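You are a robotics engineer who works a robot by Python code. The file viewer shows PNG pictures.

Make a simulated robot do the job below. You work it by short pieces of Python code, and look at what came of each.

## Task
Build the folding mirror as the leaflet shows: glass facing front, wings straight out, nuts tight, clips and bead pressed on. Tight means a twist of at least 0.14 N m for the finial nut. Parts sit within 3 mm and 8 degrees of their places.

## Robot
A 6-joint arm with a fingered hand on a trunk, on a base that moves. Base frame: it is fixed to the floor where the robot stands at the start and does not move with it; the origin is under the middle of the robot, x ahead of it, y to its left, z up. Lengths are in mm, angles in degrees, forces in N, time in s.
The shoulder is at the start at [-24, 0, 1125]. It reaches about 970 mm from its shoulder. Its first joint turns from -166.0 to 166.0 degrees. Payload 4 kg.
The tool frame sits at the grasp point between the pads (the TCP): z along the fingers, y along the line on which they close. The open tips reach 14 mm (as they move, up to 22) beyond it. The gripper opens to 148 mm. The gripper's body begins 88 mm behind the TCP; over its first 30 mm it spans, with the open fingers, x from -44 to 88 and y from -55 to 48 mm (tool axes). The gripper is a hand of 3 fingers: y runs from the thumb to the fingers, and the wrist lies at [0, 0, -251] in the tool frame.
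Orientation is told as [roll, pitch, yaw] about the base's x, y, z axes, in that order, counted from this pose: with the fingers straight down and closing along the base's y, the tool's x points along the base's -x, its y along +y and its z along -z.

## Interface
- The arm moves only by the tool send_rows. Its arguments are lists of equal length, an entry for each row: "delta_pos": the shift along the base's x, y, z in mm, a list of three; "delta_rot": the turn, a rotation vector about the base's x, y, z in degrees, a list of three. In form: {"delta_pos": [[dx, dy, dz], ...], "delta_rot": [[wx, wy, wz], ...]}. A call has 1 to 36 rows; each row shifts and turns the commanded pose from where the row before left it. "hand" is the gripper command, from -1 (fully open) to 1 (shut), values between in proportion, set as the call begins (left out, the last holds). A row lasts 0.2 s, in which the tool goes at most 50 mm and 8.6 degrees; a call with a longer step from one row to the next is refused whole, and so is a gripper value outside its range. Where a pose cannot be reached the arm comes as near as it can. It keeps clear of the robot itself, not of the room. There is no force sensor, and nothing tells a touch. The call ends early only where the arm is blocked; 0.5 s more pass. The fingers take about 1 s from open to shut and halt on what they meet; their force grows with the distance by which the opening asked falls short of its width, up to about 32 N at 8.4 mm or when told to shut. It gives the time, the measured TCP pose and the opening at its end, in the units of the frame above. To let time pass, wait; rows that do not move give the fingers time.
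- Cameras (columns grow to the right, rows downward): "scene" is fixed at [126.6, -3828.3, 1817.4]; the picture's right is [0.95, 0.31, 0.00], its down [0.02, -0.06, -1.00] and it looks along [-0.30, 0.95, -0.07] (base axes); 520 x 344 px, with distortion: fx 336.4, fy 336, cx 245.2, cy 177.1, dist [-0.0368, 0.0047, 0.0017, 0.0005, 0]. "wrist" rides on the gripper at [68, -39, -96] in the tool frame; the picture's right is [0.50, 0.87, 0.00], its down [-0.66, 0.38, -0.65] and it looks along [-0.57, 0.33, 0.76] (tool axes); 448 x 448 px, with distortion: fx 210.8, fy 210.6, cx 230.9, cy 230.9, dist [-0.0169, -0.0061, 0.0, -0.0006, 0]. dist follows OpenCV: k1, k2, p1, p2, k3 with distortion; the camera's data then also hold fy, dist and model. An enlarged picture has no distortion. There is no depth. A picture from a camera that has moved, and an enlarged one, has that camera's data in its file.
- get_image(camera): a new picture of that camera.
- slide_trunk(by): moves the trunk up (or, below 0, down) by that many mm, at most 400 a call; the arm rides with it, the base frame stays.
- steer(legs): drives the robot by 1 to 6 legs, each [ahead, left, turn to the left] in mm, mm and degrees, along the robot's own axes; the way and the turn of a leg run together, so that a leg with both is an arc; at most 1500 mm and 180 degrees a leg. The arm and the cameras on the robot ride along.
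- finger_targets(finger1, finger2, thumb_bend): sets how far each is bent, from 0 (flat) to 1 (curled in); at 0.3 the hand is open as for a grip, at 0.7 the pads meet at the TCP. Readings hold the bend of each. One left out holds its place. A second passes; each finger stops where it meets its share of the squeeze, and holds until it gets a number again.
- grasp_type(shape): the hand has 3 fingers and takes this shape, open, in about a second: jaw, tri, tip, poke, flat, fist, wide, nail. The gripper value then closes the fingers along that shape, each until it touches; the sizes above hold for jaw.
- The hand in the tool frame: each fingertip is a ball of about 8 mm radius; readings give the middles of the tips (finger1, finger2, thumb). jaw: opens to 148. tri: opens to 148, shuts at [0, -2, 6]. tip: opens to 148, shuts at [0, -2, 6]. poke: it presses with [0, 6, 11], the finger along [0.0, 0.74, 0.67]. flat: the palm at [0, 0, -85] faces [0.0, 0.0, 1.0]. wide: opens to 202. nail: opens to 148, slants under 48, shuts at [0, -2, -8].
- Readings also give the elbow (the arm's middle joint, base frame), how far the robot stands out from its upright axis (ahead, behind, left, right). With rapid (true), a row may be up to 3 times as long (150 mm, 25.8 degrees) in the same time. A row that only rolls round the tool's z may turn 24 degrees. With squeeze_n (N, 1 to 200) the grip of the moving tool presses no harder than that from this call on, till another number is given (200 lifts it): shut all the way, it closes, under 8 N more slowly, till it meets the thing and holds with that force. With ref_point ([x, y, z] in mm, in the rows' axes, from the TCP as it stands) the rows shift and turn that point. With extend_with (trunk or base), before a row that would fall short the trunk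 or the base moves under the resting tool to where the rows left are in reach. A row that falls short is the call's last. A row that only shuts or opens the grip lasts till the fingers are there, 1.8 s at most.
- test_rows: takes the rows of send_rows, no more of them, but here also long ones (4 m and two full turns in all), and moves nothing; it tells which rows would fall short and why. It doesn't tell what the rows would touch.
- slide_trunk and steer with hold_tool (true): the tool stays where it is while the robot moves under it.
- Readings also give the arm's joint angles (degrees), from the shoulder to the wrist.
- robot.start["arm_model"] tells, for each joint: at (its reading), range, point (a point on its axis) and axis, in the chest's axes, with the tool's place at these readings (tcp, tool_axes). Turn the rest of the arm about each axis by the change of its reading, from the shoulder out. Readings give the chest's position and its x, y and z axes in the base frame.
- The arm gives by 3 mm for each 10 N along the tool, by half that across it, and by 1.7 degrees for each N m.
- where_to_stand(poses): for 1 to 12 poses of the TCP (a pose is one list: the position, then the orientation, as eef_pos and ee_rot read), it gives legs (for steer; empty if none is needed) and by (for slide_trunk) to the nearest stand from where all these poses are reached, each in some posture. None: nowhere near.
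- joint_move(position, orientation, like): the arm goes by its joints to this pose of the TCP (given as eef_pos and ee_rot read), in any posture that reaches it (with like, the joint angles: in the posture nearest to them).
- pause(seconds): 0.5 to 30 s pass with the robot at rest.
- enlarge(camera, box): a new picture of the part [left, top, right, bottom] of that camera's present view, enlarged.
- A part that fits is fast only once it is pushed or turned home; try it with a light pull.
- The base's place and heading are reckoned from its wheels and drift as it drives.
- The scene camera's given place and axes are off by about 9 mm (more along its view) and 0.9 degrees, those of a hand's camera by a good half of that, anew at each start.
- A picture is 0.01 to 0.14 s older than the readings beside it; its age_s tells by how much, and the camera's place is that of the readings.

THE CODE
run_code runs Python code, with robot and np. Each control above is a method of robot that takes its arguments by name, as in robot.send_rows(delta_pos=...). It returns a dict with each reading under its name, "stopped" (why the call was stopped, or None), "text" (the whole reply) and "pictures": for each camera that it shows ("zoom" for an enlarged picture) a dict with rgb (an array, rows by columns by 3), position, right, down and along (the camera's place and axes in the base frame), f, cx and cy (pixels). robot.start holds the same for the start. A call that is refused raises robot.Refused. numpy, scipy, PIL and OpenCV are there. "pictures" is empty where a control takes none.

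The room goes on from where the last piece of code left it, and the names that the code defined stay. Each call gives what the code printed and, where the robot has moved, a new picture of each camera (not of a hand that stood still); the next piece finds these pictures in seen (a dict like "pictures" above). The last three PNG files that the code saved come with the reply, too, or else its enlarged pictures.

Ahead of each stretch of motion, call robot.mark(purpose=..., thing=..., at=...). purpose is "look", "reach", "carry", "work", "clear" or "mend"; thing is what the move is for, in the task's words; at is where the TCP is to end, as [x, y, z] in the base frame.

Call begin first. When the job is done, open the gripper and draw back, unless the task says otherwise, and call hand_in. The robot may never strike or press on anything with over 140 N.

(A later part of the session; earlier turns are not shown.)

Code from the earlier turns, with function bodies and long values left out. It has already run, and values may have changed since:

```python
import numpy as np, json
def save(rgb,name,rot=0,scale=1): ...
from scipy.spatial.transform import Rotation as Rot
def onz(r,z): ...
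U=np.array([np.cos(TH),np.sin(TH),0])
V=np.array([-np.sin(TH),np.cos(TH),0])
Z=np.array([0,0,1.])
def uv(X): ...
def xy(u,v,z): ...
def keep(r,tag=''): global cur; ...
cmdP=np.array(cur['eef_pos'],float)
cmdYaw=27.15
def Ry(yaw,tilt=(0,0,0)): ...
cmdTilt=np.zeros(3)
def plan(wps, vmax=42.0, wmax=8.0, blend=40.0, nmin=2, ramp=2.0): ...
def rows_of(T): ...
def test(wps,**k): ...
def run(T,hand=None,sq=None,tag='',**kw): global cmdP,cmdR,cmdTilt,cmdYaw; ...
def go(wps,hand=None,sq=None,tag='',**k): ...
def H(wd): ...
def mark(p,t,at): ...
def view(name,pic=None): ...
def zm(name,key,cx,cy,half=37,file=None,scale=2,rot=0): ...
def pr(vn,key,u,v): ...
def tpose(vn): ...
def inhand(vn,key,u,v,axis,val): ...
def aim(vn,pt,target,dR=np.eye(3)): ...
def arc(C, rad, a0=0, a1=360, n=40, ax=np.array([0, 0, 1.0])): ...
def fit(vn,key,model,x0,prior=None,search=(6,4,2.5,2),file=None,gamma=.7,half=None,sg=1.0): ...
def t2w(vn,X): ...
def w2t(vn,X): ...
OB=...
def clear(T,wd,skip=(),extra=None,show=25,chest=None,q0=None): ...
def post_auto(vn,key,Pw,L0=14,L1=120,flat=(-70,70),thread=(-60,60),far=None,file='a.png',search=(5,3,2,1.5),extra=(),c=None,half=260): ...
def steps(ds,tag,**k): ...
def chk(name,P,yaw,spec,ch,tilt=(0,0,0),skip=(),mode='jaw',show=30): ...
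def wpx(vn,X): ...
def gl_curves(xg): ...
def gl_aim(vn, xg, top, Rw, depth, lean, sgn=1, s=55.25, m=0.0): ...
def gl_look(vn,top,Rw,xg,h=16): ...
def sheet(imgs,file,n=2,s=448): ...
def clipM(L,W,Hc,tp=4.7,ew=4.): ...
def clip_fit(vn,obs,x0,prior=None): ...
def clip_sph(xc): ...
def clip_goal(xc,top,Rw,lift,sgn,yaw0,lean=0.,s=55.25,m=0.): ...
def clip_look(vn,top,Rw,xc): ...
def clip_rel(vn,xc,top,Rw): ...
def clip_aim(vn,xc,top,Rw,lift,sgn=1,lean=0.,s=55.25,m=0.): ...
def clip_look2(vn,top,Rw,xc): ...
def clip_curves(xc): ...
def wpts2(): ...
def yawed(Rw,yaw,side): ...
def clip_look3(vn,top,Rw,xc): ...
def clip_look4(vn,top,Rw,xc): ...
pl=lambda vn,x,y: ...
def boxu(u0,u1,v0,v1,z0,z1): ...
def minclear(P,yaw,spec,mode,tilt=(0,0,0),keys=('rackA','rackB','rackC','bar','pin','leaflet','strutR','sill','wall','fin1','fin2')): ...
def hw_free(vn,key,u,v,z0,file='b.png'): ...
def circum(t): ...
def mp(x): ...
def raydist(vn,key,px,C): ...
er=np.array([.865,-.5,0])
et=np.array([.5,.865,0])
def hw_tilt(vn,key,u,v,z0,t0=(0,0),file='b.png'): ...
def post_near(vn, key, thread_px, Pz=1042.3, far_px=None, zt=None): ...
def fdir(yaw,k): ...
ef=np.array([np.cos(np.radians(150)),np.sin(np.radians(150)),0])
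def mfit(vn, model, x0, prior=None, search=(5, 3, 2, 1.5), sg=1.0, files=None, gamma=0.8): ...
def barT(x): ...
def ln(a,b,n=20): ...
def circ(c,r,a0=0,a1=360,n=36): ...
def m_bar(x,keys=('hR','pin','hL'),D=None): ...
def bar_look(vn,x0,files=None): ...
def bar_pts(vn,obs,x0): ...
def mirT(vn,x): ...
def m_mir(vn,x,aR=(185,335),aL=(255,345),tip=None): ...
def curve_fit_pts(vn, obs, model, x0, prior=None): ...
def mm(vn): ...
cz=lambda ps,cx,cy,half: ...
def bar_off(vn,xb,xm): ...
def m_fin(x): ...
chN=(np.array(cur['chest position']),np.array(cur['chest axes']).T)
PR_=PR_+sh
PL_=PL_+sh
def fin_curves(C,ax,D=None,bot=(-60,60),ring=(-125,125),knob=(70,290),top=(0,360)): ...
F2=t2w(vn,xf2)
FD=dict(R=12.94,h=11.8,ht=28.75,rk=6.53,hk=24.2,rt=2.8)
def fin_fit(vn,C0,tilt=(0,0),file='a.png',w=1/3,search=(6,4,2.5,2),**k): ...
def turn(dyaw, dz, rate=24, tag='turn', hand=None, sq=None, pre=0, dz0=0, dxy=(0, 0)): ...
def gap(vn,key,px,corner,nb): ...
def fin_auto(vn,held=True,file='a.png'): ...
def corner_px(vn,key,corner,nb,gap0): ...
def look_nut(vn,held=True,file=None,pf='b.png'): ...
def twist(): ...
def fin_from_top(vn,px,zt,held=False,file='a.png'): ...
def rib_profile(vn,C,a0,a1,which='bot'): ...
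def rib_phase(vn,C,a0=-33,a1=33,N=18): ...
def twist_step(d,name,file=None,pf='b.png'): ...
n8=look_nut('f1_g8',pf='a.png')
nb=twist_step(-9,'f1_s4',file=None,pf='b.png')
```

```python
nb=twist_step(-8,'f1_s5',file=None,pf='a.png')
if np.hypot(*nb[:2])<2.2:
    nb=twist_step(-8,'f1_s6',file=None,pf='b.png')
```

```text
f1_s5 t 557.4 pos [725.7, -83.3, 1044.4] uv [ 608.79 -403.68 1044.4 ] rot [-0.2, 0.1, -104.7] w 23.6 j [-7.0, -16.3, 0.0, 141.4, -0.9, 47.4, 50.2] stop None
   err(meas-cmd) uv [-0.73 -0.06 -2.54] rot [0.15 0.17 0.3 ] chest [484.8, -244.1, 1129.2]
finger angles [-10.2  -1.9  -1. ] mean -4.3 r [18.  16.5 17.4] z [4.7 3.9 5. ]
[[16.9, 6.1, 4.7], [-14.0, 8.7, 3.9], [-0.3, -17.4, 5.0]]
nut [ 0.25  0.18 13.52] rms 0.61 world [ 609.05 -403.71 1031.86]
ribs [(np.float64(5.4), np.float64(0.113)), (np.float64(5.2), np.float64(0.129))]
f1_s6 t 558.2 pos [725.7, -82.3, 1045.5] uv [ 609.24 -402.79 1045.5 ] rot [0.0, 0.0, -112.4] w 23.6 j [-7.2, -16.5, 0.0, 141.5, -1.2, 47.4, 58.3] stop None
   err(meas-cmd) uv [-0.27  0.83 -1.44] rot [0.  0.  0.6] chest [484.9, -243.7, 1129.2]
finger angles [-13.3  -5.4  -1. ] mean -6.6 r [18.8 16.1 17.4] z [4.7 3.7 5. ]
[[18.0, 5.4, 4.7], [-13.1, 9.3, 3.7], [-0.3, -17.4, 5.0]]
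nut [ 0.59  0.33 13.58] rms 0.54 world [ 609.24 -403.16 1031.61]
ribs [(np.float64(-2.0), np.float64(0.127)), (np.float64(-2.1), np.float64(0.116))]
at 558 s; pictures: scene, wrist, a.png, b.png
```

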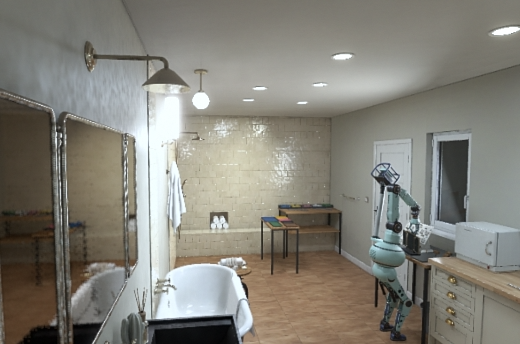

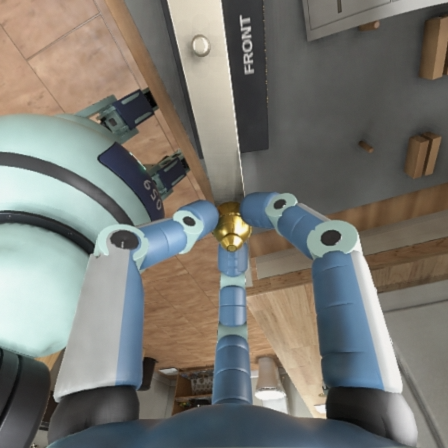

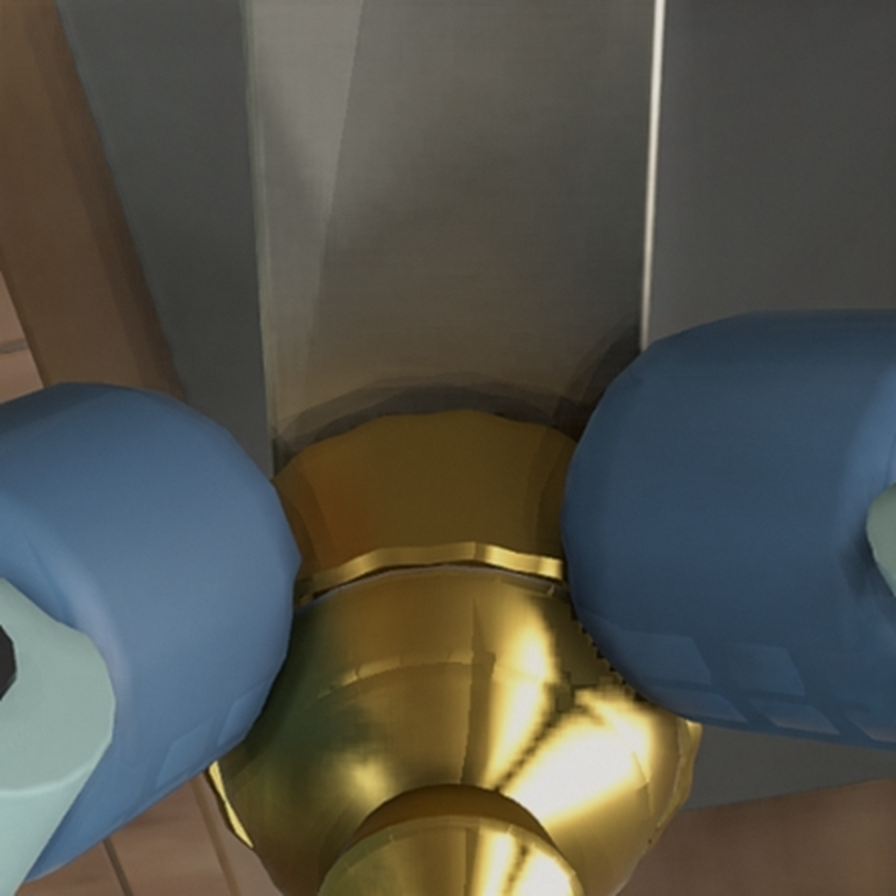

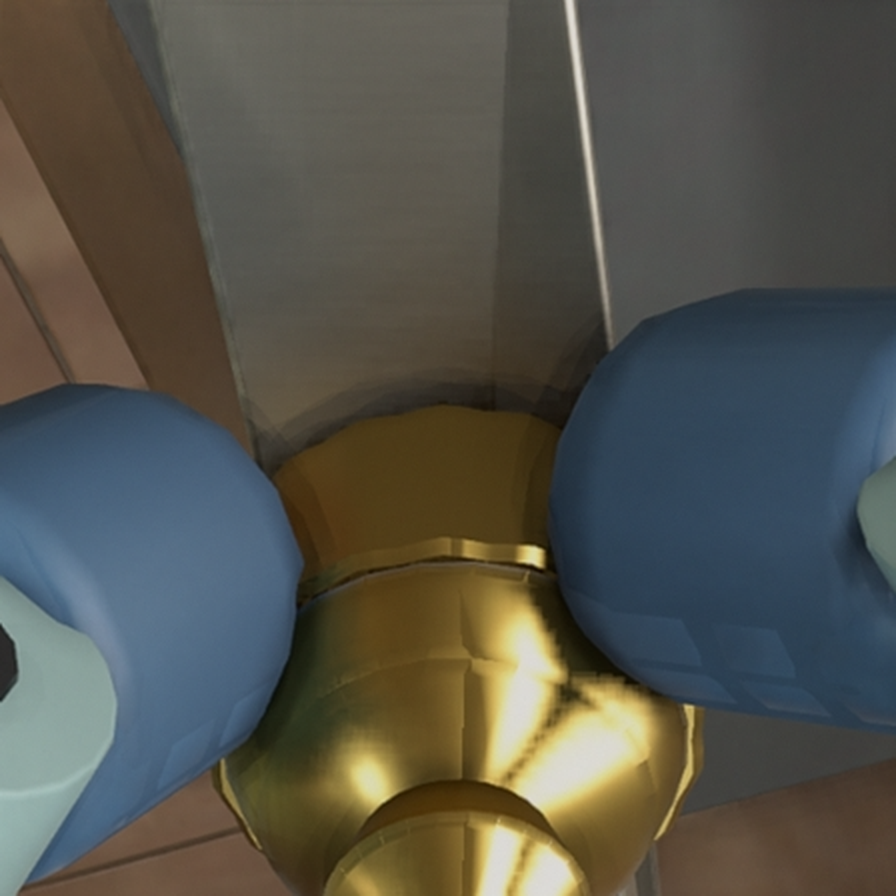

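```python
P0=cmdP.copy()
mark('clear','finial nut',P0+[0,0,45])
T=np.array([np.r_[P0+[0,0,dz],cmdYaw+dy,cmdTilt] for dz,dy in ((0,0),(0,3),(3,6),(15,10),(33,14),(45,17))])
run(T,hand=H(50),tag='clear f1')
v=view('f1_done');v['sp']=(1.5,.2);save(v['pic']['rgb'],'a.png',scale=2)
# move the mirror in my map
Rz_=Rot.from_euler('z',15.8-19.56,degrees=True).as_matrix();PRn=xy(609.2,-403.4,1042.2)
for k in ('frame','glass','postR','postL','base','bar','pin','wR','wL'):
    c,h,Rb=OB[k];OB[k]=(PRn+Rz_@(c-PR_),h,Rz_@Rb)
PL_=PRn+Rz_@(PL_-PR_);PR_=PRn;print(uv(PL_))
OB['fin1']=(np.r_[PR_[:2],1045],np.array([13,13,15.]),np.eye(3));OB['fin2']=(np.r_[F2[:2],828.5],np.array([12,12,14.5]),OB['fin2'][2])
yF=-2.6;DF=28
Pg=np.r_[F2[:2],829.5]-U*DF;Ph=Pg+[0,0,36]-U*4
for P in (Pg,Ph): chk('f2',P,yF,90,chN,skip=(),show=40)
wps=[(xy(740,-500,1090),-65),(xy(880,-570,950),-25),(Ph-U*45+[0,0,18],-8),(Ph,yF)]
T=plan(wps,blend=50,vmax=40);clear(T,90,chest=chN,q0=cur['joint angles'],show=45);test(wps,blend=50,vmax=40)
```

```text
clear f1 t 559.6 pos [727.1, -83.9, 1091.7] uv [ 609.76 -404.85 1091.7 ] rot [0.0, 0.2, -95.9] w 51.4 j [-7.2, -21.0, 0.0, 136.4, -0.9, 56.9, 41.4] stop None
   err(meas-cmd) uv [ 0.25 -1.23 -0.24] rot [ 0.2  -0.02  0.1 ] chest [485.2, -244.2, 1129.2]
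[ 643.41 -230.57 1042.2 ]
f2         err 0.0 [ 14.  55.   0.  67.   2.  51. -75.] {'sill': (18, 'body'), 'wall': (28, 'finger'), 'rackC': (32, 'finger'), 'fin2': (4, 'finger')}
f2         err 0.0 [ 14.  51.   0.  69.   2.  53. -75.] {'sill': (14, 'body'), 'wall': (32, 'finger'), 'fin2': (11, 'finger')}
clearance {'fin2': (10.6, 14.5, 'finger'), 'sill': (13.7, 15.0, 'body'), 'fin1': (16.8, 2.5, 'finger'), 'wall': (31.7, 15.0, 'finger'), 'rackB': (33.1, 13.0, 'finger'), 'postR': (34.1, 2.5, 'finger'), 'rackC': (41.5, 15.0, 'finger')} rows 15 | q min [ -7. -21.   0.  69.  -1.  48. -75.] max [ 16.  51.   0. 136.   3.  57.  42.]
15 rows: every row is in reach
fingertips at the last pose, as now bent (base frame): [[1103.0, -63.0, 858.0], [1160.0, -66.0, 859.0], [1130.0, -114.0, 859.0]]
at 560 s; pictures: scene, wrist, a.png
```

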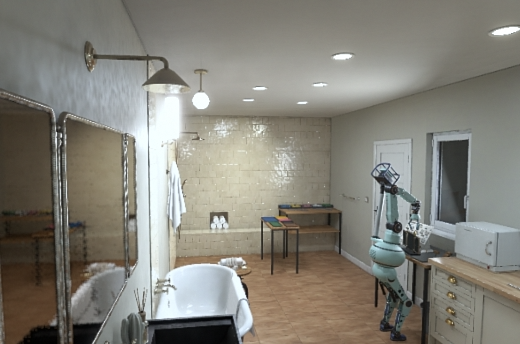

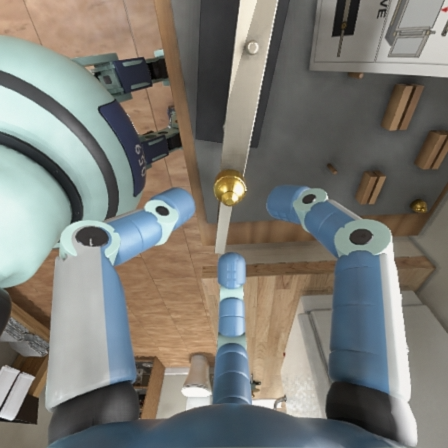

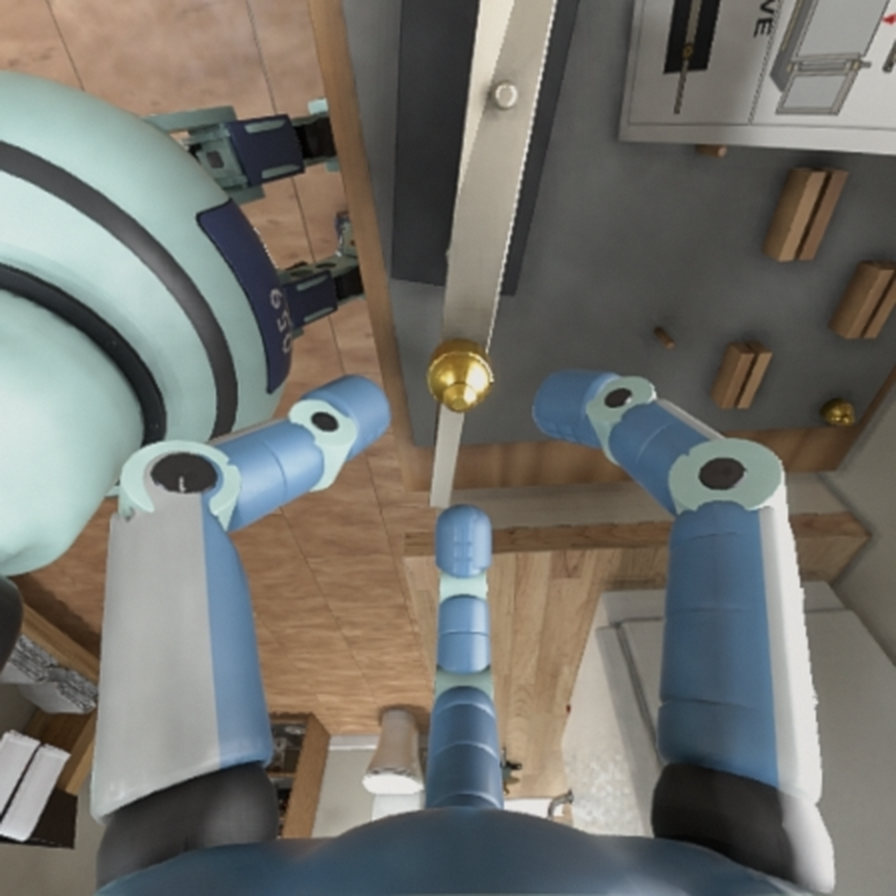

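```python
mark('reach','finial nut',Pg)
run(T,hand=H(90),sq=7,tag='over fin2')
v=view('f2_hov');v['sp']=(1.5,.2);vn='f2_hov'
q=wpx(vn,np.r_[F2[:2],828])[0][0];print(q);zm(vn,'f',q[0],q[1],37,None)
ax=tpose(vn)[0].T@(-Z)
x,rms=fit(vn,'f',lambda C:fin_curves(C,ax),w2t(vn,F2),file='a.png',search=(12,8,5,2.5,2,1.5));print(x,rms,uv(t2w(vn,x)),cur['fingertips'])
```

```text
over fin2 t 562.9 pos [1130.3, -80.2, 863.6] uv [ 970.69 -584.6   863.6 ] rot [0.0, -0.1, -2.4] w 89.6 j [14.4, 50.8, 0.0, 68.7, 2.3, 53.1, -75.4] stop None
   err(meas-cmd) uv [-0.62  0.66 -1.9 ] rot [-0.  -0.1  0.2] chest [485.3, -244.1, 1129.2]
[230.22 232.27]
[-27.49  16.79  48.31] 0.5471580118189804 [1004.07 -584.15  815.34] [[46.0, 26.0, 5.9], [-46.1, 26.5, 6.1], [0.2, -52.2, 5.6]]
at 563 s; pictures: scene, wrist, a.png
```

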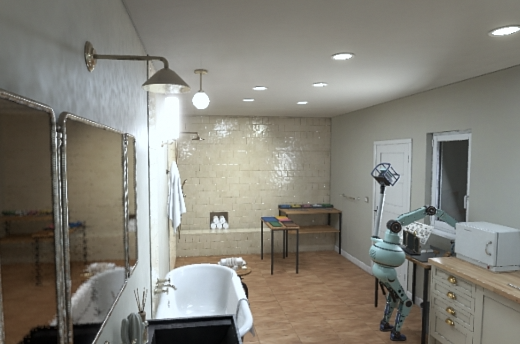

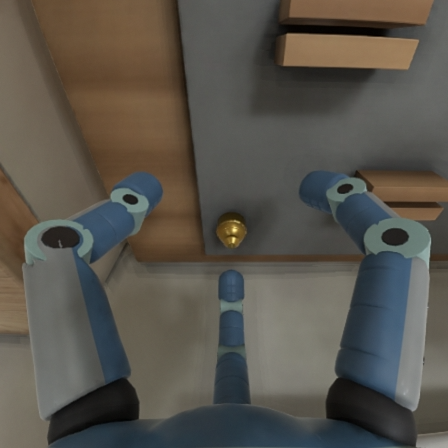

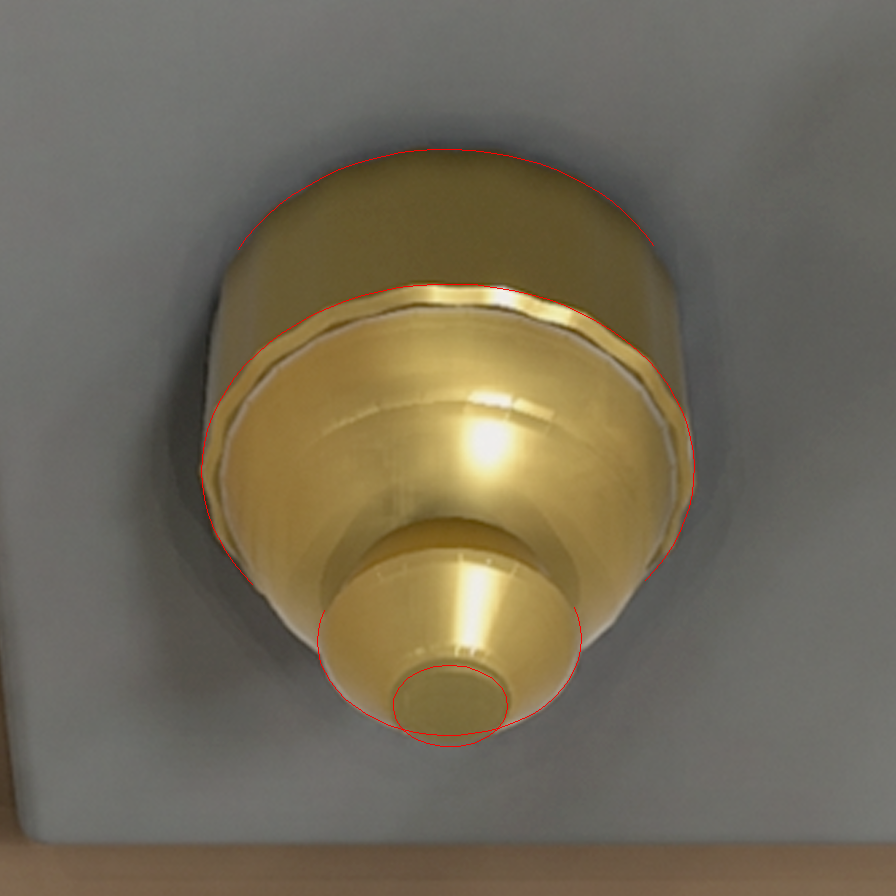

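```python
Fw=t2w(vn,np.array([-28.0,17.1,49.0]))
Pg,_,_=aim(vn,ef*27+[0,0,14.3],Fw);print(uv(Pg))
mark('reach','finial nut',Pg)
go([(Pg+[0,0,16],None),(Pg,None)],tag='at fin2',vmax=13,blend=8)
v=view('f2_down');v['sp']=(1.5,.2);vn='f2_down'
q=wpx(vn,t2w(vn,ef*27+[0,0,0]))[0][0];zm(vn,'f',q[0],q[1],40,None)
ax=tpose(vn)[0].T@(-Z)
x,rms=fit(vn,'f',lambda C:fin_curves(C,ax),ef*27+[0,0,14.3],file='a.png',search=(12,8,5,2.5,2,1.5));print(x,x@er,x@et,rms,uv(t2w(vn,x)),cur['fingertips'])
```

```text
[ 977.11 -584.46  830.8 ]
at fin2 t 564.2 pos [1135.8, -79.1, 828.5] uv [ 976.09 -586.12  828.5 ] rot [0.0, -0.2, -2.5] w 89.6 j [14.2, 54.8, 0.0, 66.5, 2.4, 51.1, -75.2] stop None
   err(meas-cmd) uv [-1.01 -1.66 -2.3 ] rot [-0.01 -0.2   0.1 ] chest [485.4, -244.0, 1129.2]
[-22.84  14.48  14.36] -27.00177672236387 1.107656872866877 0.5663881405407427 [1004.27 -585.12  815.4 ] [[46.0, 26.0, 5.9], [-46.1, 26.5, 6.1], [0.2, -52.2, 5.6]]
at 564 s; pictures: scene, wrist, a.png
```

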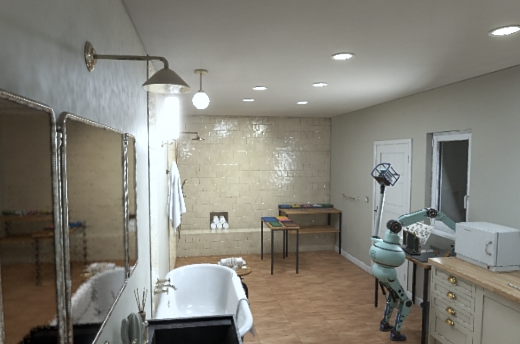

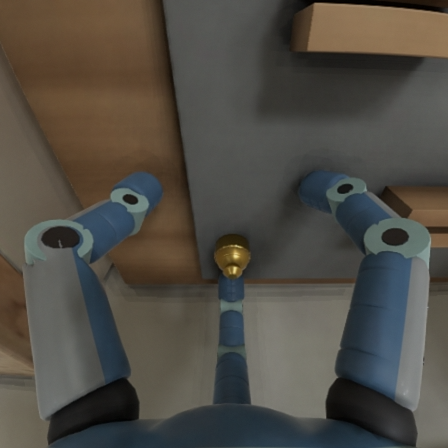

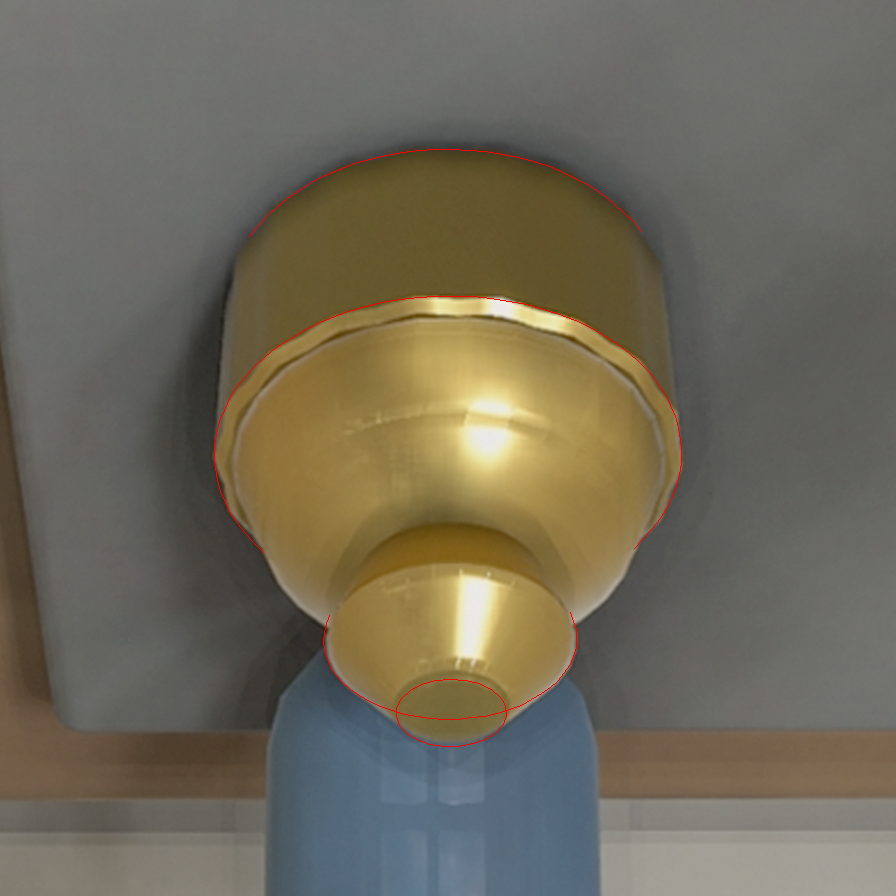

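```python
dw=tpose(vn)[0]@(et*.9)+[0,0,.3]
steps([dw]*4,'f2 draw',hand=H(50),sq=7)
v=view('f2_draw');v['sp']=(1.5,.2);vn='f2_draw';zm(vn,'f',231,243,42,'a.png');print(cur['fingertips'])
```

```text
f2 draw t 566.0 pos [1135.8, -77.1, 829.7] uv [ 977.   -584.34  829.7 ] rot [0.0, -0.2, -2.5] w 49.9 j [14.1, 54.8, 0.0, 66.6, 2.3, 51.0, -75.1] stop None
   err(meas-cmd) uv [-0.1  -0.78 -1.4 ] rot [-0.01 -0.2   0.1 ] chest [485.3, -244.0, 1129.2]
[[27.5, 15.7, 6.3], [-28.3, 17.2, 6.2], [0.1, -33.0, 6.4]]
at 566 s; pictures: scene, wrist, a.png
```

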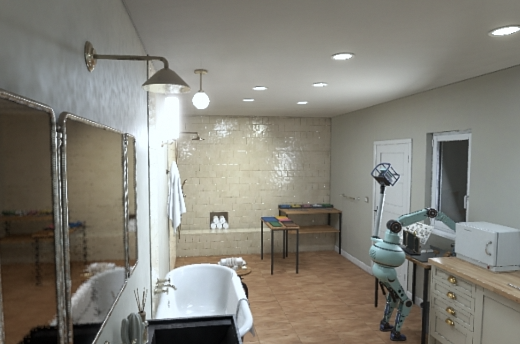

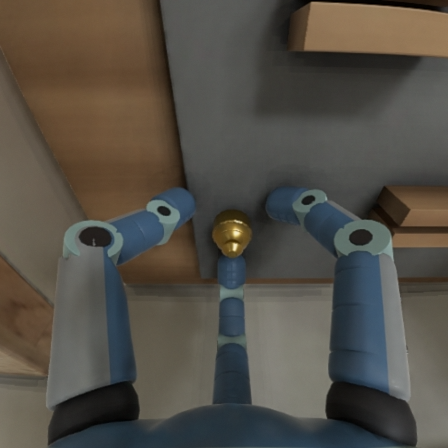

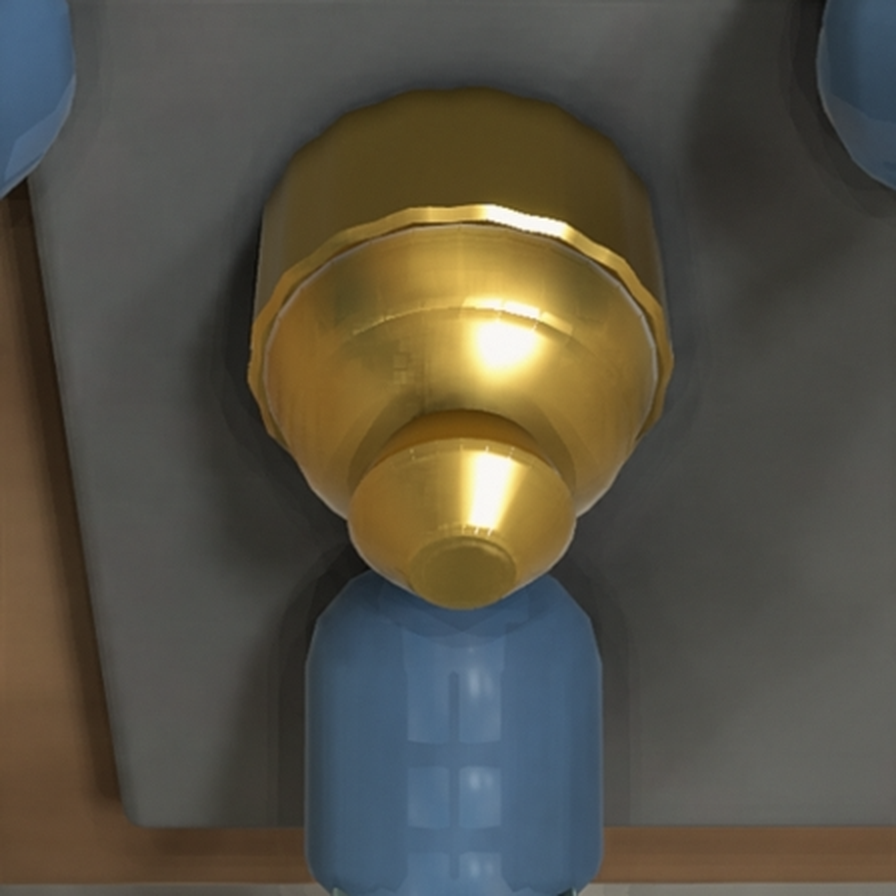

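```python
steps([[0,0,-1.3]]*6,'grip fin2',hand=1,sq=12)
n0=look_nut('f2_grip',pf=None);twist()
assert 12.5<n0[2]<14.9 and cur['gripper_width']<23.5
mark('carry','finial nut',np.r_[PL_[:2],1077.5])
steps([[0,0,3]-U*.5,[0,0,11]-U*4,[0,0,20]-U*11,[0,0,26]-U*17],'lift fin2')
v=view('f2_lift');v['sp']=(1.5,.2);vn='f2_lift';zm(vn,'f',231,229,42,None)
xx=fin_fit(vn,n0,search=(6,4,2.5,2),bot=(-35,35),ring=(-40,40));twist()
```

```text
grip fin2 t 567.7 pos [1135.7, -76.3, 827.2] uv [ 977.28 -583.58  827.2 ] rot [0.0, -0.2, -2.5] w 21.3 j [14.1, 54.9, 0.0, 66.6, 2.3, 50.9, -75.1] stop None
   err(meas-cmd) uv [ 0.18 -0.02 -2.6 ] rot [-0.01 -0.2   0.1 ] chest [485.5, -244.0, 1129.2]
[[13.8, 6.7, 6.1], [-19.0, 9.6, 4.8], [0.1, -16.1, 5.3]]
nut [-1.68  2.63 10.72] rms 0.56 world [ 980.28 -582.89  817.5 ]
finger angles [-4.1  3.2  0.4] mean -0.2 r [15.3 21.3 16.1] z [6.1 4.8 5.3]
Traceback (most recent call last):
  File "code436", line 3, in <module>
    assert 12.5<n0[2]<14.9 and cur['gripper_width']<23.5
           ^^^^^^^^^^^^^^^^^^^^^^^^^^^^^^^^^^^^^^^^^^^^^
AssertionError
at 568 s; pictures: scene, wrist, 1351_zoom.png, 1352_zoom.png
```

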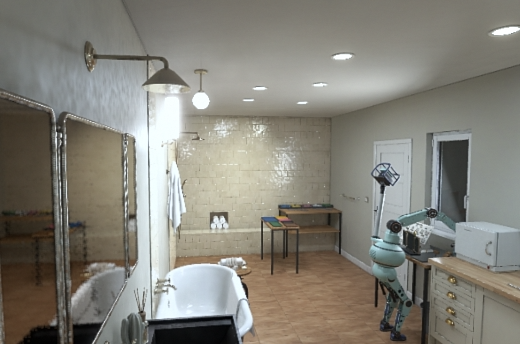

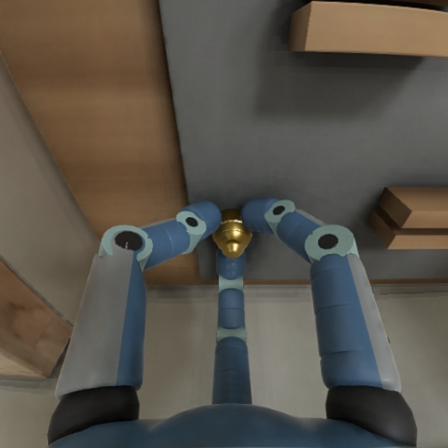

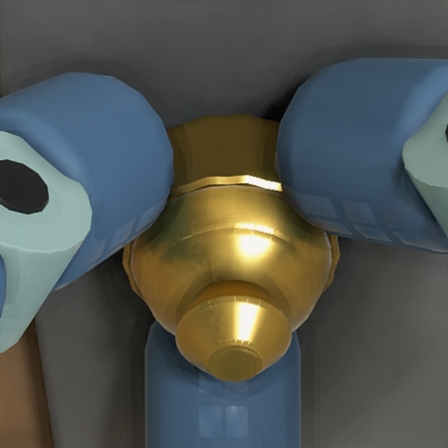

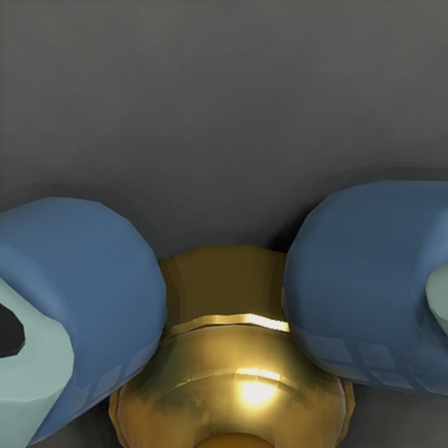

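```python
vn='f2_grip';ax=tpose(vn)[0].T@(-Z)
C0=inhand(vn,'f',470,724,2,13.2-28.75)+ax*28.75
xx=fin_fit(vn,C0,search=(5,4,2.5,2),bot=(-28,28),ring=(-30,30),file='b.png')
assert 12<xx[2]<14.9
mark('carry','finial nut',np.r_[PL_[:2],1077.5])
steps([[0,0,3]-U*.5,[0,0,11]-U*4,[0,0,20]-U*11,[0,0,26]-U*17],'lift fin2')
v=view('f2_lift');v['sp']=(1.5,.2);vn='f2_lift';zm(vn,'f',231,229,42,None)
xx=fin_fit(vn,xx[:3],search=(10,6,4,2.5,2),bot=(-28,28),ring=(-30,30));twist()
```

```text
fin [-2.74  2.78 12.76  1.12  1.55] rms 0.66 world [ 981.28 -583.28  815.46]
lift fin2 t 569.0 pos [1120.5, -84.3, 855.5] uv [ 960.1  -583.81  855.5 ] rot [0.0, 0.1, -2.5] w 21.0 j [14.5, 49.9, 0.0, 72.1, 2.4, 50.7, -75.5] stop None
   err(meas-cmd) uv [ 0.   -0.25 -0.3 ] rot [0.  0.1 0.1] chest [485.4, -244.0, 1129.2]
fin [-2.77  2.69 12.62  1.02  1.58] rms 0.72 world [ 963.66 -582.78  843.19]
finger angles [0.4 3.2 0.4] mean 1.3 r [16.  21.3 16.1] z [5.7 4.8 5.3]
at 569 s; pictures: scene, wrist, b.png, a.png
```

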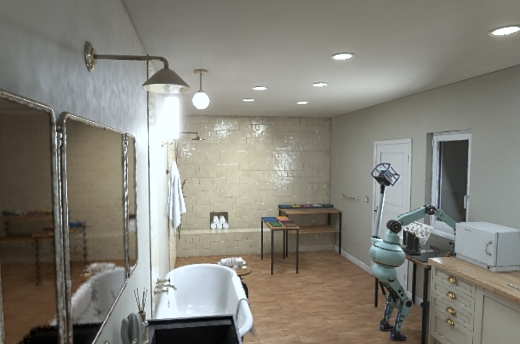

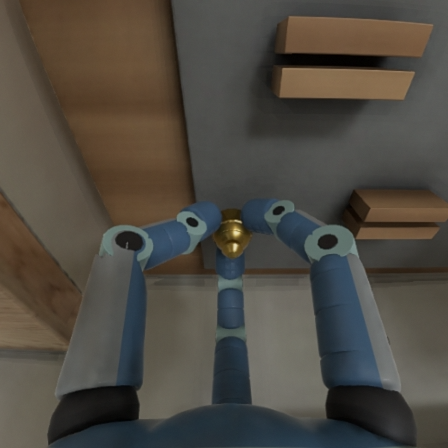

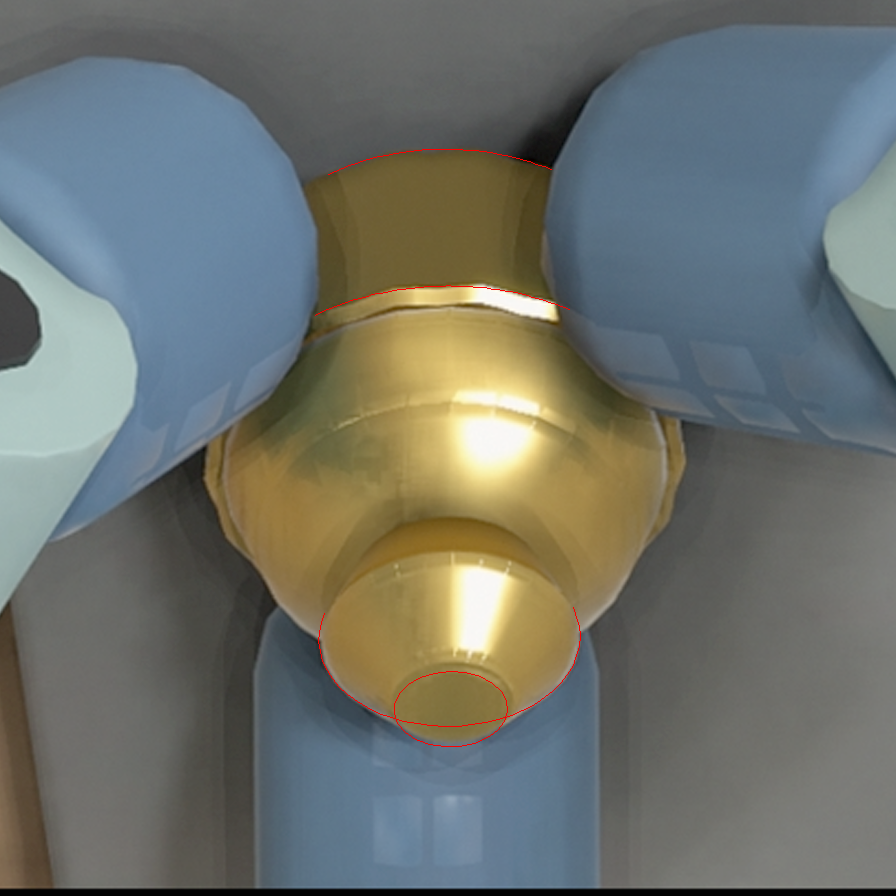

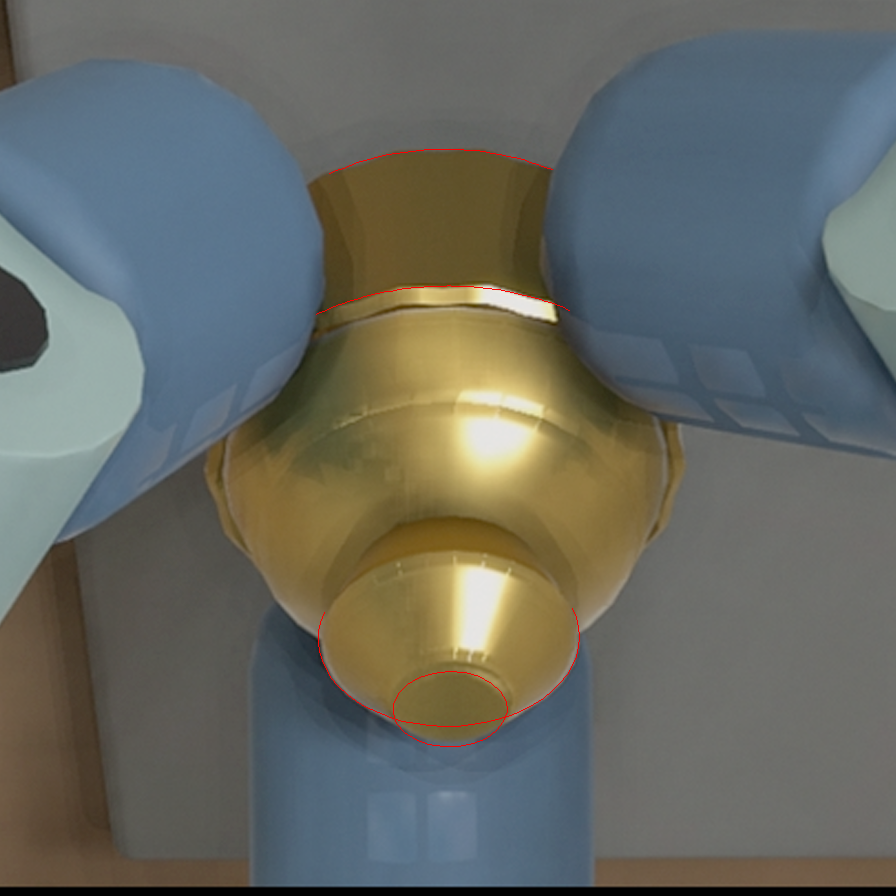

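```python
for yaw in (125,135): chk('pL',np.r_[PL_[:2],1055],yaw,22,chN,skip=('fin2','postL'),show=60)
yL=133.
Ph=np.r_[PL_[:2],1077.0]-Ry(yL,(0,0,0))@np.r_[xx[:2],0]
wps=[(xy(880,-565,940),25),(xy(750,-430,1110),75),(Ph+[0,0,35]+U*15-V*25,122),(Ph,yL)]
T=plan(wps,blend=60,wmax=11,vmax=40);clear(T,22,chest=chN,q0=cur['joint angles'],show=60,skip=('fin2',))
dp,dr=rows_of(T);print(robot.test_rows(delta_pos=dp.tolist(),delta_rot=dr.tolist())['text'])
```

```text
pL         err 0.0 [ -37.   -2.    0.  125.   -6.   51. -147.] {'frame': (31, 'finger'), 'glass': (20, 'finger'), 'bar': (10, 'finger'), 'pin': (48, 'finger'), 'wL': (23, 'finger')}
pL         err 0.0 [ -37.   -2.    0.  125.   -6.   51. -157.] {'frame': (31, 'finger'), 'glass': (20, 'finger'), 'bar': (10, 'finger'), 'pin': (48, 'finger'), 'wL': (23, 'finger')}
clearance {'postL': (20.4, 17.0, 'finger'), 'sill': (25.2, 0.0, 'body'), 'bar': (32.1, 17.0, 'finger'), 'rackB': (39.9, 2.0, 'finger'), 'glass': (42.0, 17.0, 'finger'), 'wL': (43.9, 17.0, 'finger'), 'wall': (51.7, 0.0, 'finger'), 'frame': (53.5, 17.0, 'finger'), 'rackC': (58.8, 0.0, 'finger')} rows 17 | q min [ -37.   -7.    0.   72.   -6.   48. -156.] max [ 15.  50.   0. 123.   3.  61. -76.]
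every row is in reach
fingertips at the last pose, as now bent (base frame): [[685.0, 71.0, 1069.0], [662.0, 94.0, 1070.0], [693.0, 97.0, 1070.0]]
at 569 s; pictures: scene, wrist
```

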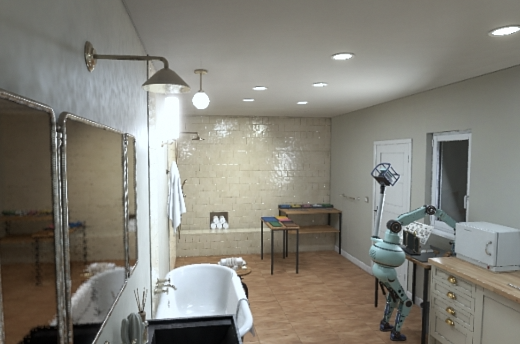

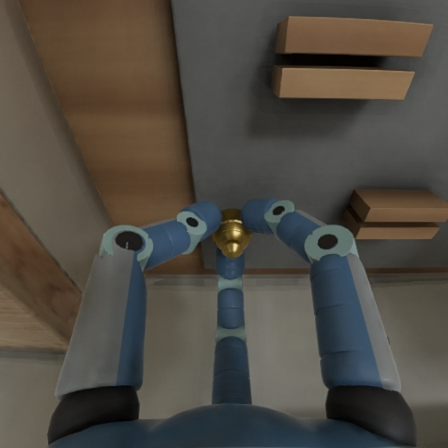

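```python
r=run(T,tag='fin2 post',rapid=True)
v=view('f2_post');v['sp']=(1.5,.2);vn='f2_post';zm(vn,'f',231,229,42,None);zm(vn,'p',231,200,37,'b.png')
xx=fin_fit(vn,xx[:3],search=(8,4,2.5,2),bot=(-28,28),ring=(-30,30));twist();print(cur["joints allow a turn about the tool's z of"])
```

```text
fin2 post t 573.0 pos [682.1, 87.0, 1073.8] uv [ 647.25 -232.15 1073.8 ] rot [-0.3, 0.0, 133.0] w 21.0 j [-36.7, -3.3, 0.0, 123.1, -5.7, 54.1, -155.4] stop None
   err(meas-cmd) uv [ 0.49  0.35 -3.2 ] rot [ 0.2  -0.22  0.  ] chest [485.4, -244.0, 1129.2]
fin [-3.09  3.42 11.78 -0.48 -1.95] rms 0.63 world [ 643.05 -229.67 1063.1 ]
finger angles [ 1.1 -0.   1.8] mean 1.0 r [15.9 22.2 15.9] z [5.9 4.9 4.6]
[320.0, -10.0]
at 573 s; pictures: scene, wrist, b.png, a.png
```

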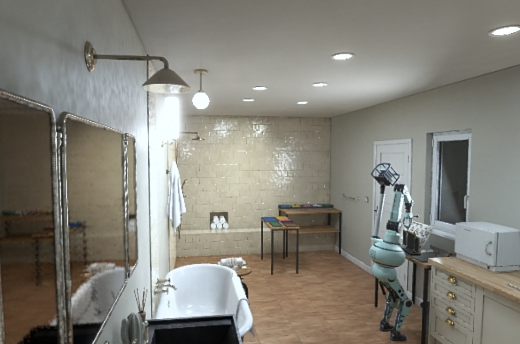

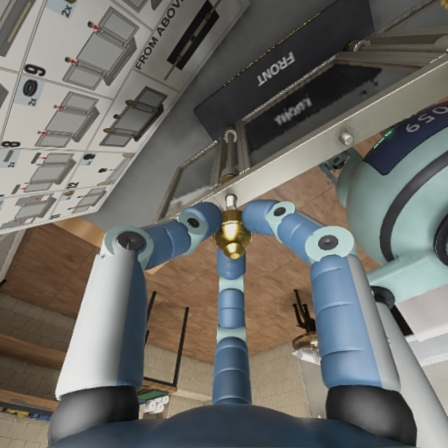

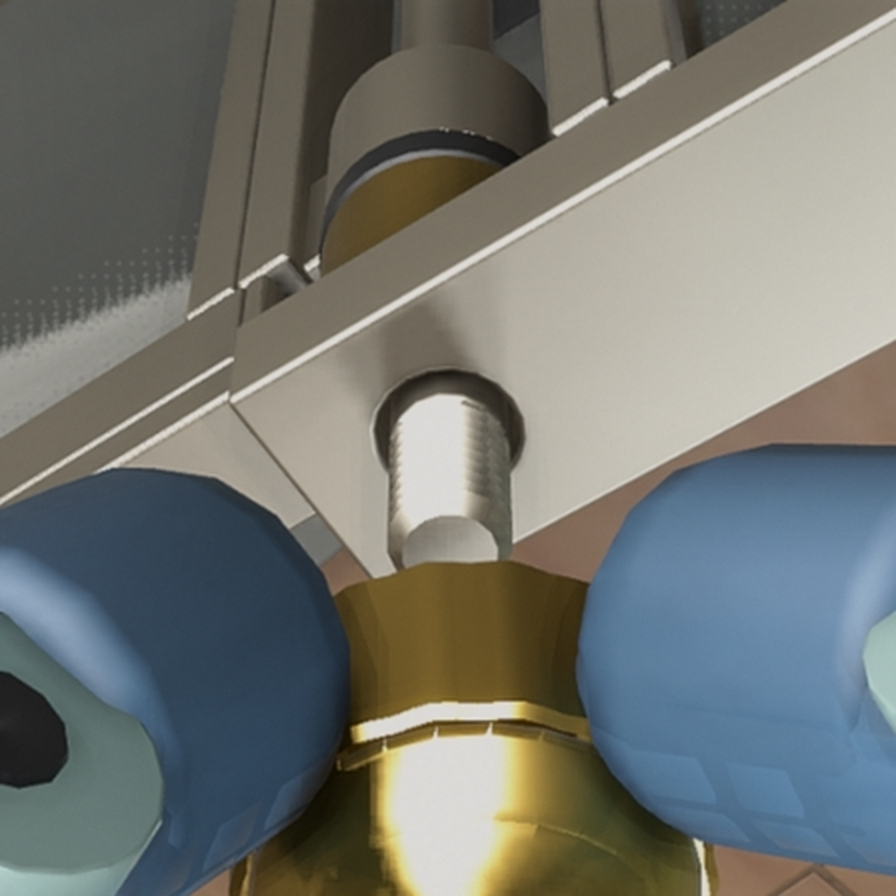

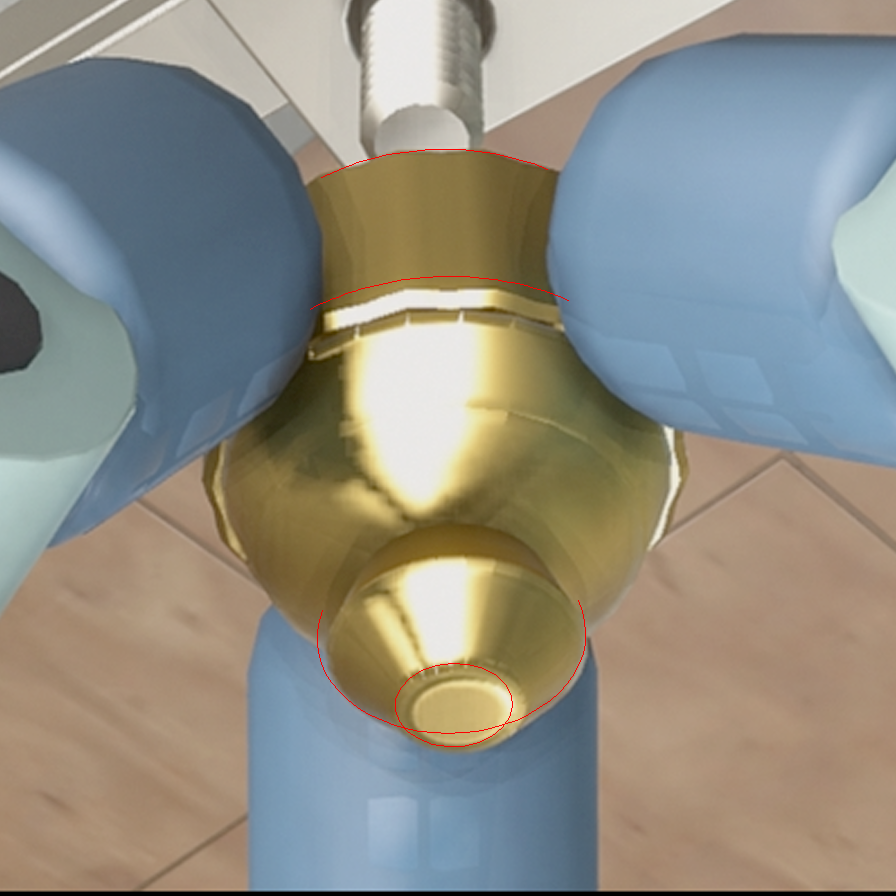

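```python
def fin_fit2(vn,x0,file='a.png',search=(3,2,1.5)):
    axf=lambda x:Rot.from_rotvec(np.radians([x[3],x[4],0])).apply([0,0,1.])
    def m(x):
        C,ax=x[:3],axf(x);return fin_curves(C,ax,bot=(-28,28),ring=(-30,28))+[arc(C-FD['h']*ax,FD['R']-.1,85,118,14,ax),arc(C-FD['h']*ax,FD['R']-.1,242,275,14,ax)]
    x,rms=fit(vn,'f',m,np.array(x0,float),prior=lambda x:[(x[3]-x0[3])/4,(x[4]-x0[4])/4],file=file,search=search);print('fin',x,'rms',round(rms,2),'world',uv(t2w(vn,x[:3])));return x
xl=fin_fit2('f2_lift',[-2.77,2.69,12.62,1.,1.6],file=None)
xx=fin_fit2(vn,[-3.3,3.0,12.7,2.,2.2],search=(4,3,2,1.5))
C0=w2t(vn,onz(pr(vn,'p',450,553),1042.2));print(C0)
C=post_auto(vn,'p',t2w(vn,C0),L0=2.5,L1=10,flat=(-85,85),thread=None,file='b.png',search=(3,2,1.5))
cL=onz(pr(vn,'p',230,400),1030.3)-t2w(vn,C);print(cL)
print('offset post-nut',(C-xx[:3])@er,(C-xx[:3])@et,(C-xx[:3])[2])
```

```text
fin [-2.98  2.57 12.85  1.65  1.46] rms 0.55 world [ 963.77 -582.99  842.95]
fin [-3.66  3.34 13.45  2.97  1.05] rms 0.58 world [ 642.98 -229.1  1061.43]
[-4.25  3.07 32.68]
post [-4.18  2.99 32.68] uv [ 643.27 -228.49 1042.2 ] r 3.95 rms 0.37
[  7.84  12.51 -11.9 ]
offset post-nut -0.279305469654303 -0.5657494488509217 19.22761203917292
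at 573 s; pictures: a.png, b.png
```

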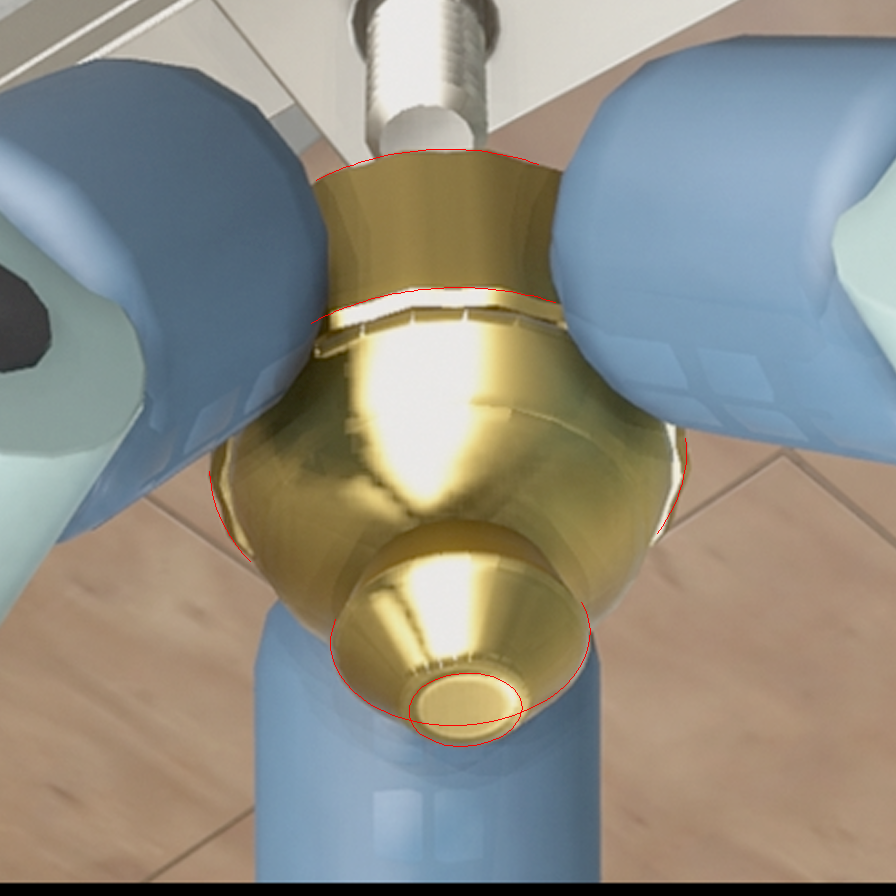

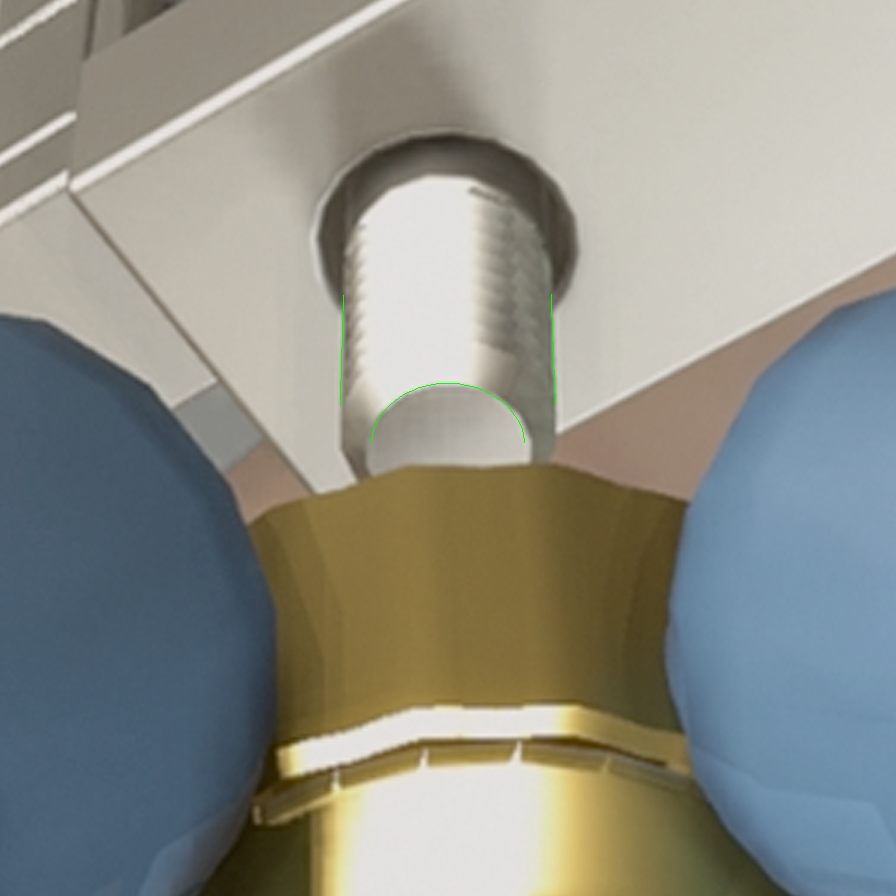

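```python
Rm,Pm=tpose(vn);axn=Rm@Rot.from_rotvec(np.radians([xx[3],xx[4],0])).apply([0,0,1.])
rv=np.cross(axn,-Z);dR=Rot.from_rotvec(rv*.85).as_matrix();print(np.degrees(rv))
C=C-er*.15;PLw=t2w(vn,C);cL=onz(pr(vn,'p',230,400),1030.3)-PLw
nb=np.array([-3.5,3.2,13.2])
Pn,yn,tn=aim(vn,nb,PLw+[0,0,2.5],dR);print(uv(Pn),yn,tn)
go([(Pn+[0,0,6],yn,tn),(Pn,yn,tn)],tag='fin2 near',vmax=7,blend=4)
v=view('f2_near');v['sp']=(1.5,.2);vn='f2_near';zm(vn,'f',231,229,42,None);zm(vn,'p',231,205,37,'b.png')
xx=fin_fit2(vn,xx)
```

```text
[-1.44  3.13  0.  ]
[ 647.44 -231.69 1059.79] 133.0 [-1.22  2.66  0.  ]
fin2 near t 574.5 pos [682.0, 87.3, 1057.8] uv [ 647.3  -231.84 1057.8 ] rot [2.6, -0.9, 132.9] w 20.1 j [-35.2, -0.5, 0.0, 122.7, -3.5, 53.7, -157.9] stop None
   err(meas-cmd) uv [-0.14 -0.15 -1.99] rot [ 0.11 -0.15 -0.08] chest [485.3, -244.1, 1129.2]
fin [-3.47  3.53 13.17  1.39  0.5 ] rms 0.56 world [ 642.41 -229.49 1045.4 ]
at 574 s; pictures: scene, wrist, b.png, a.png
```

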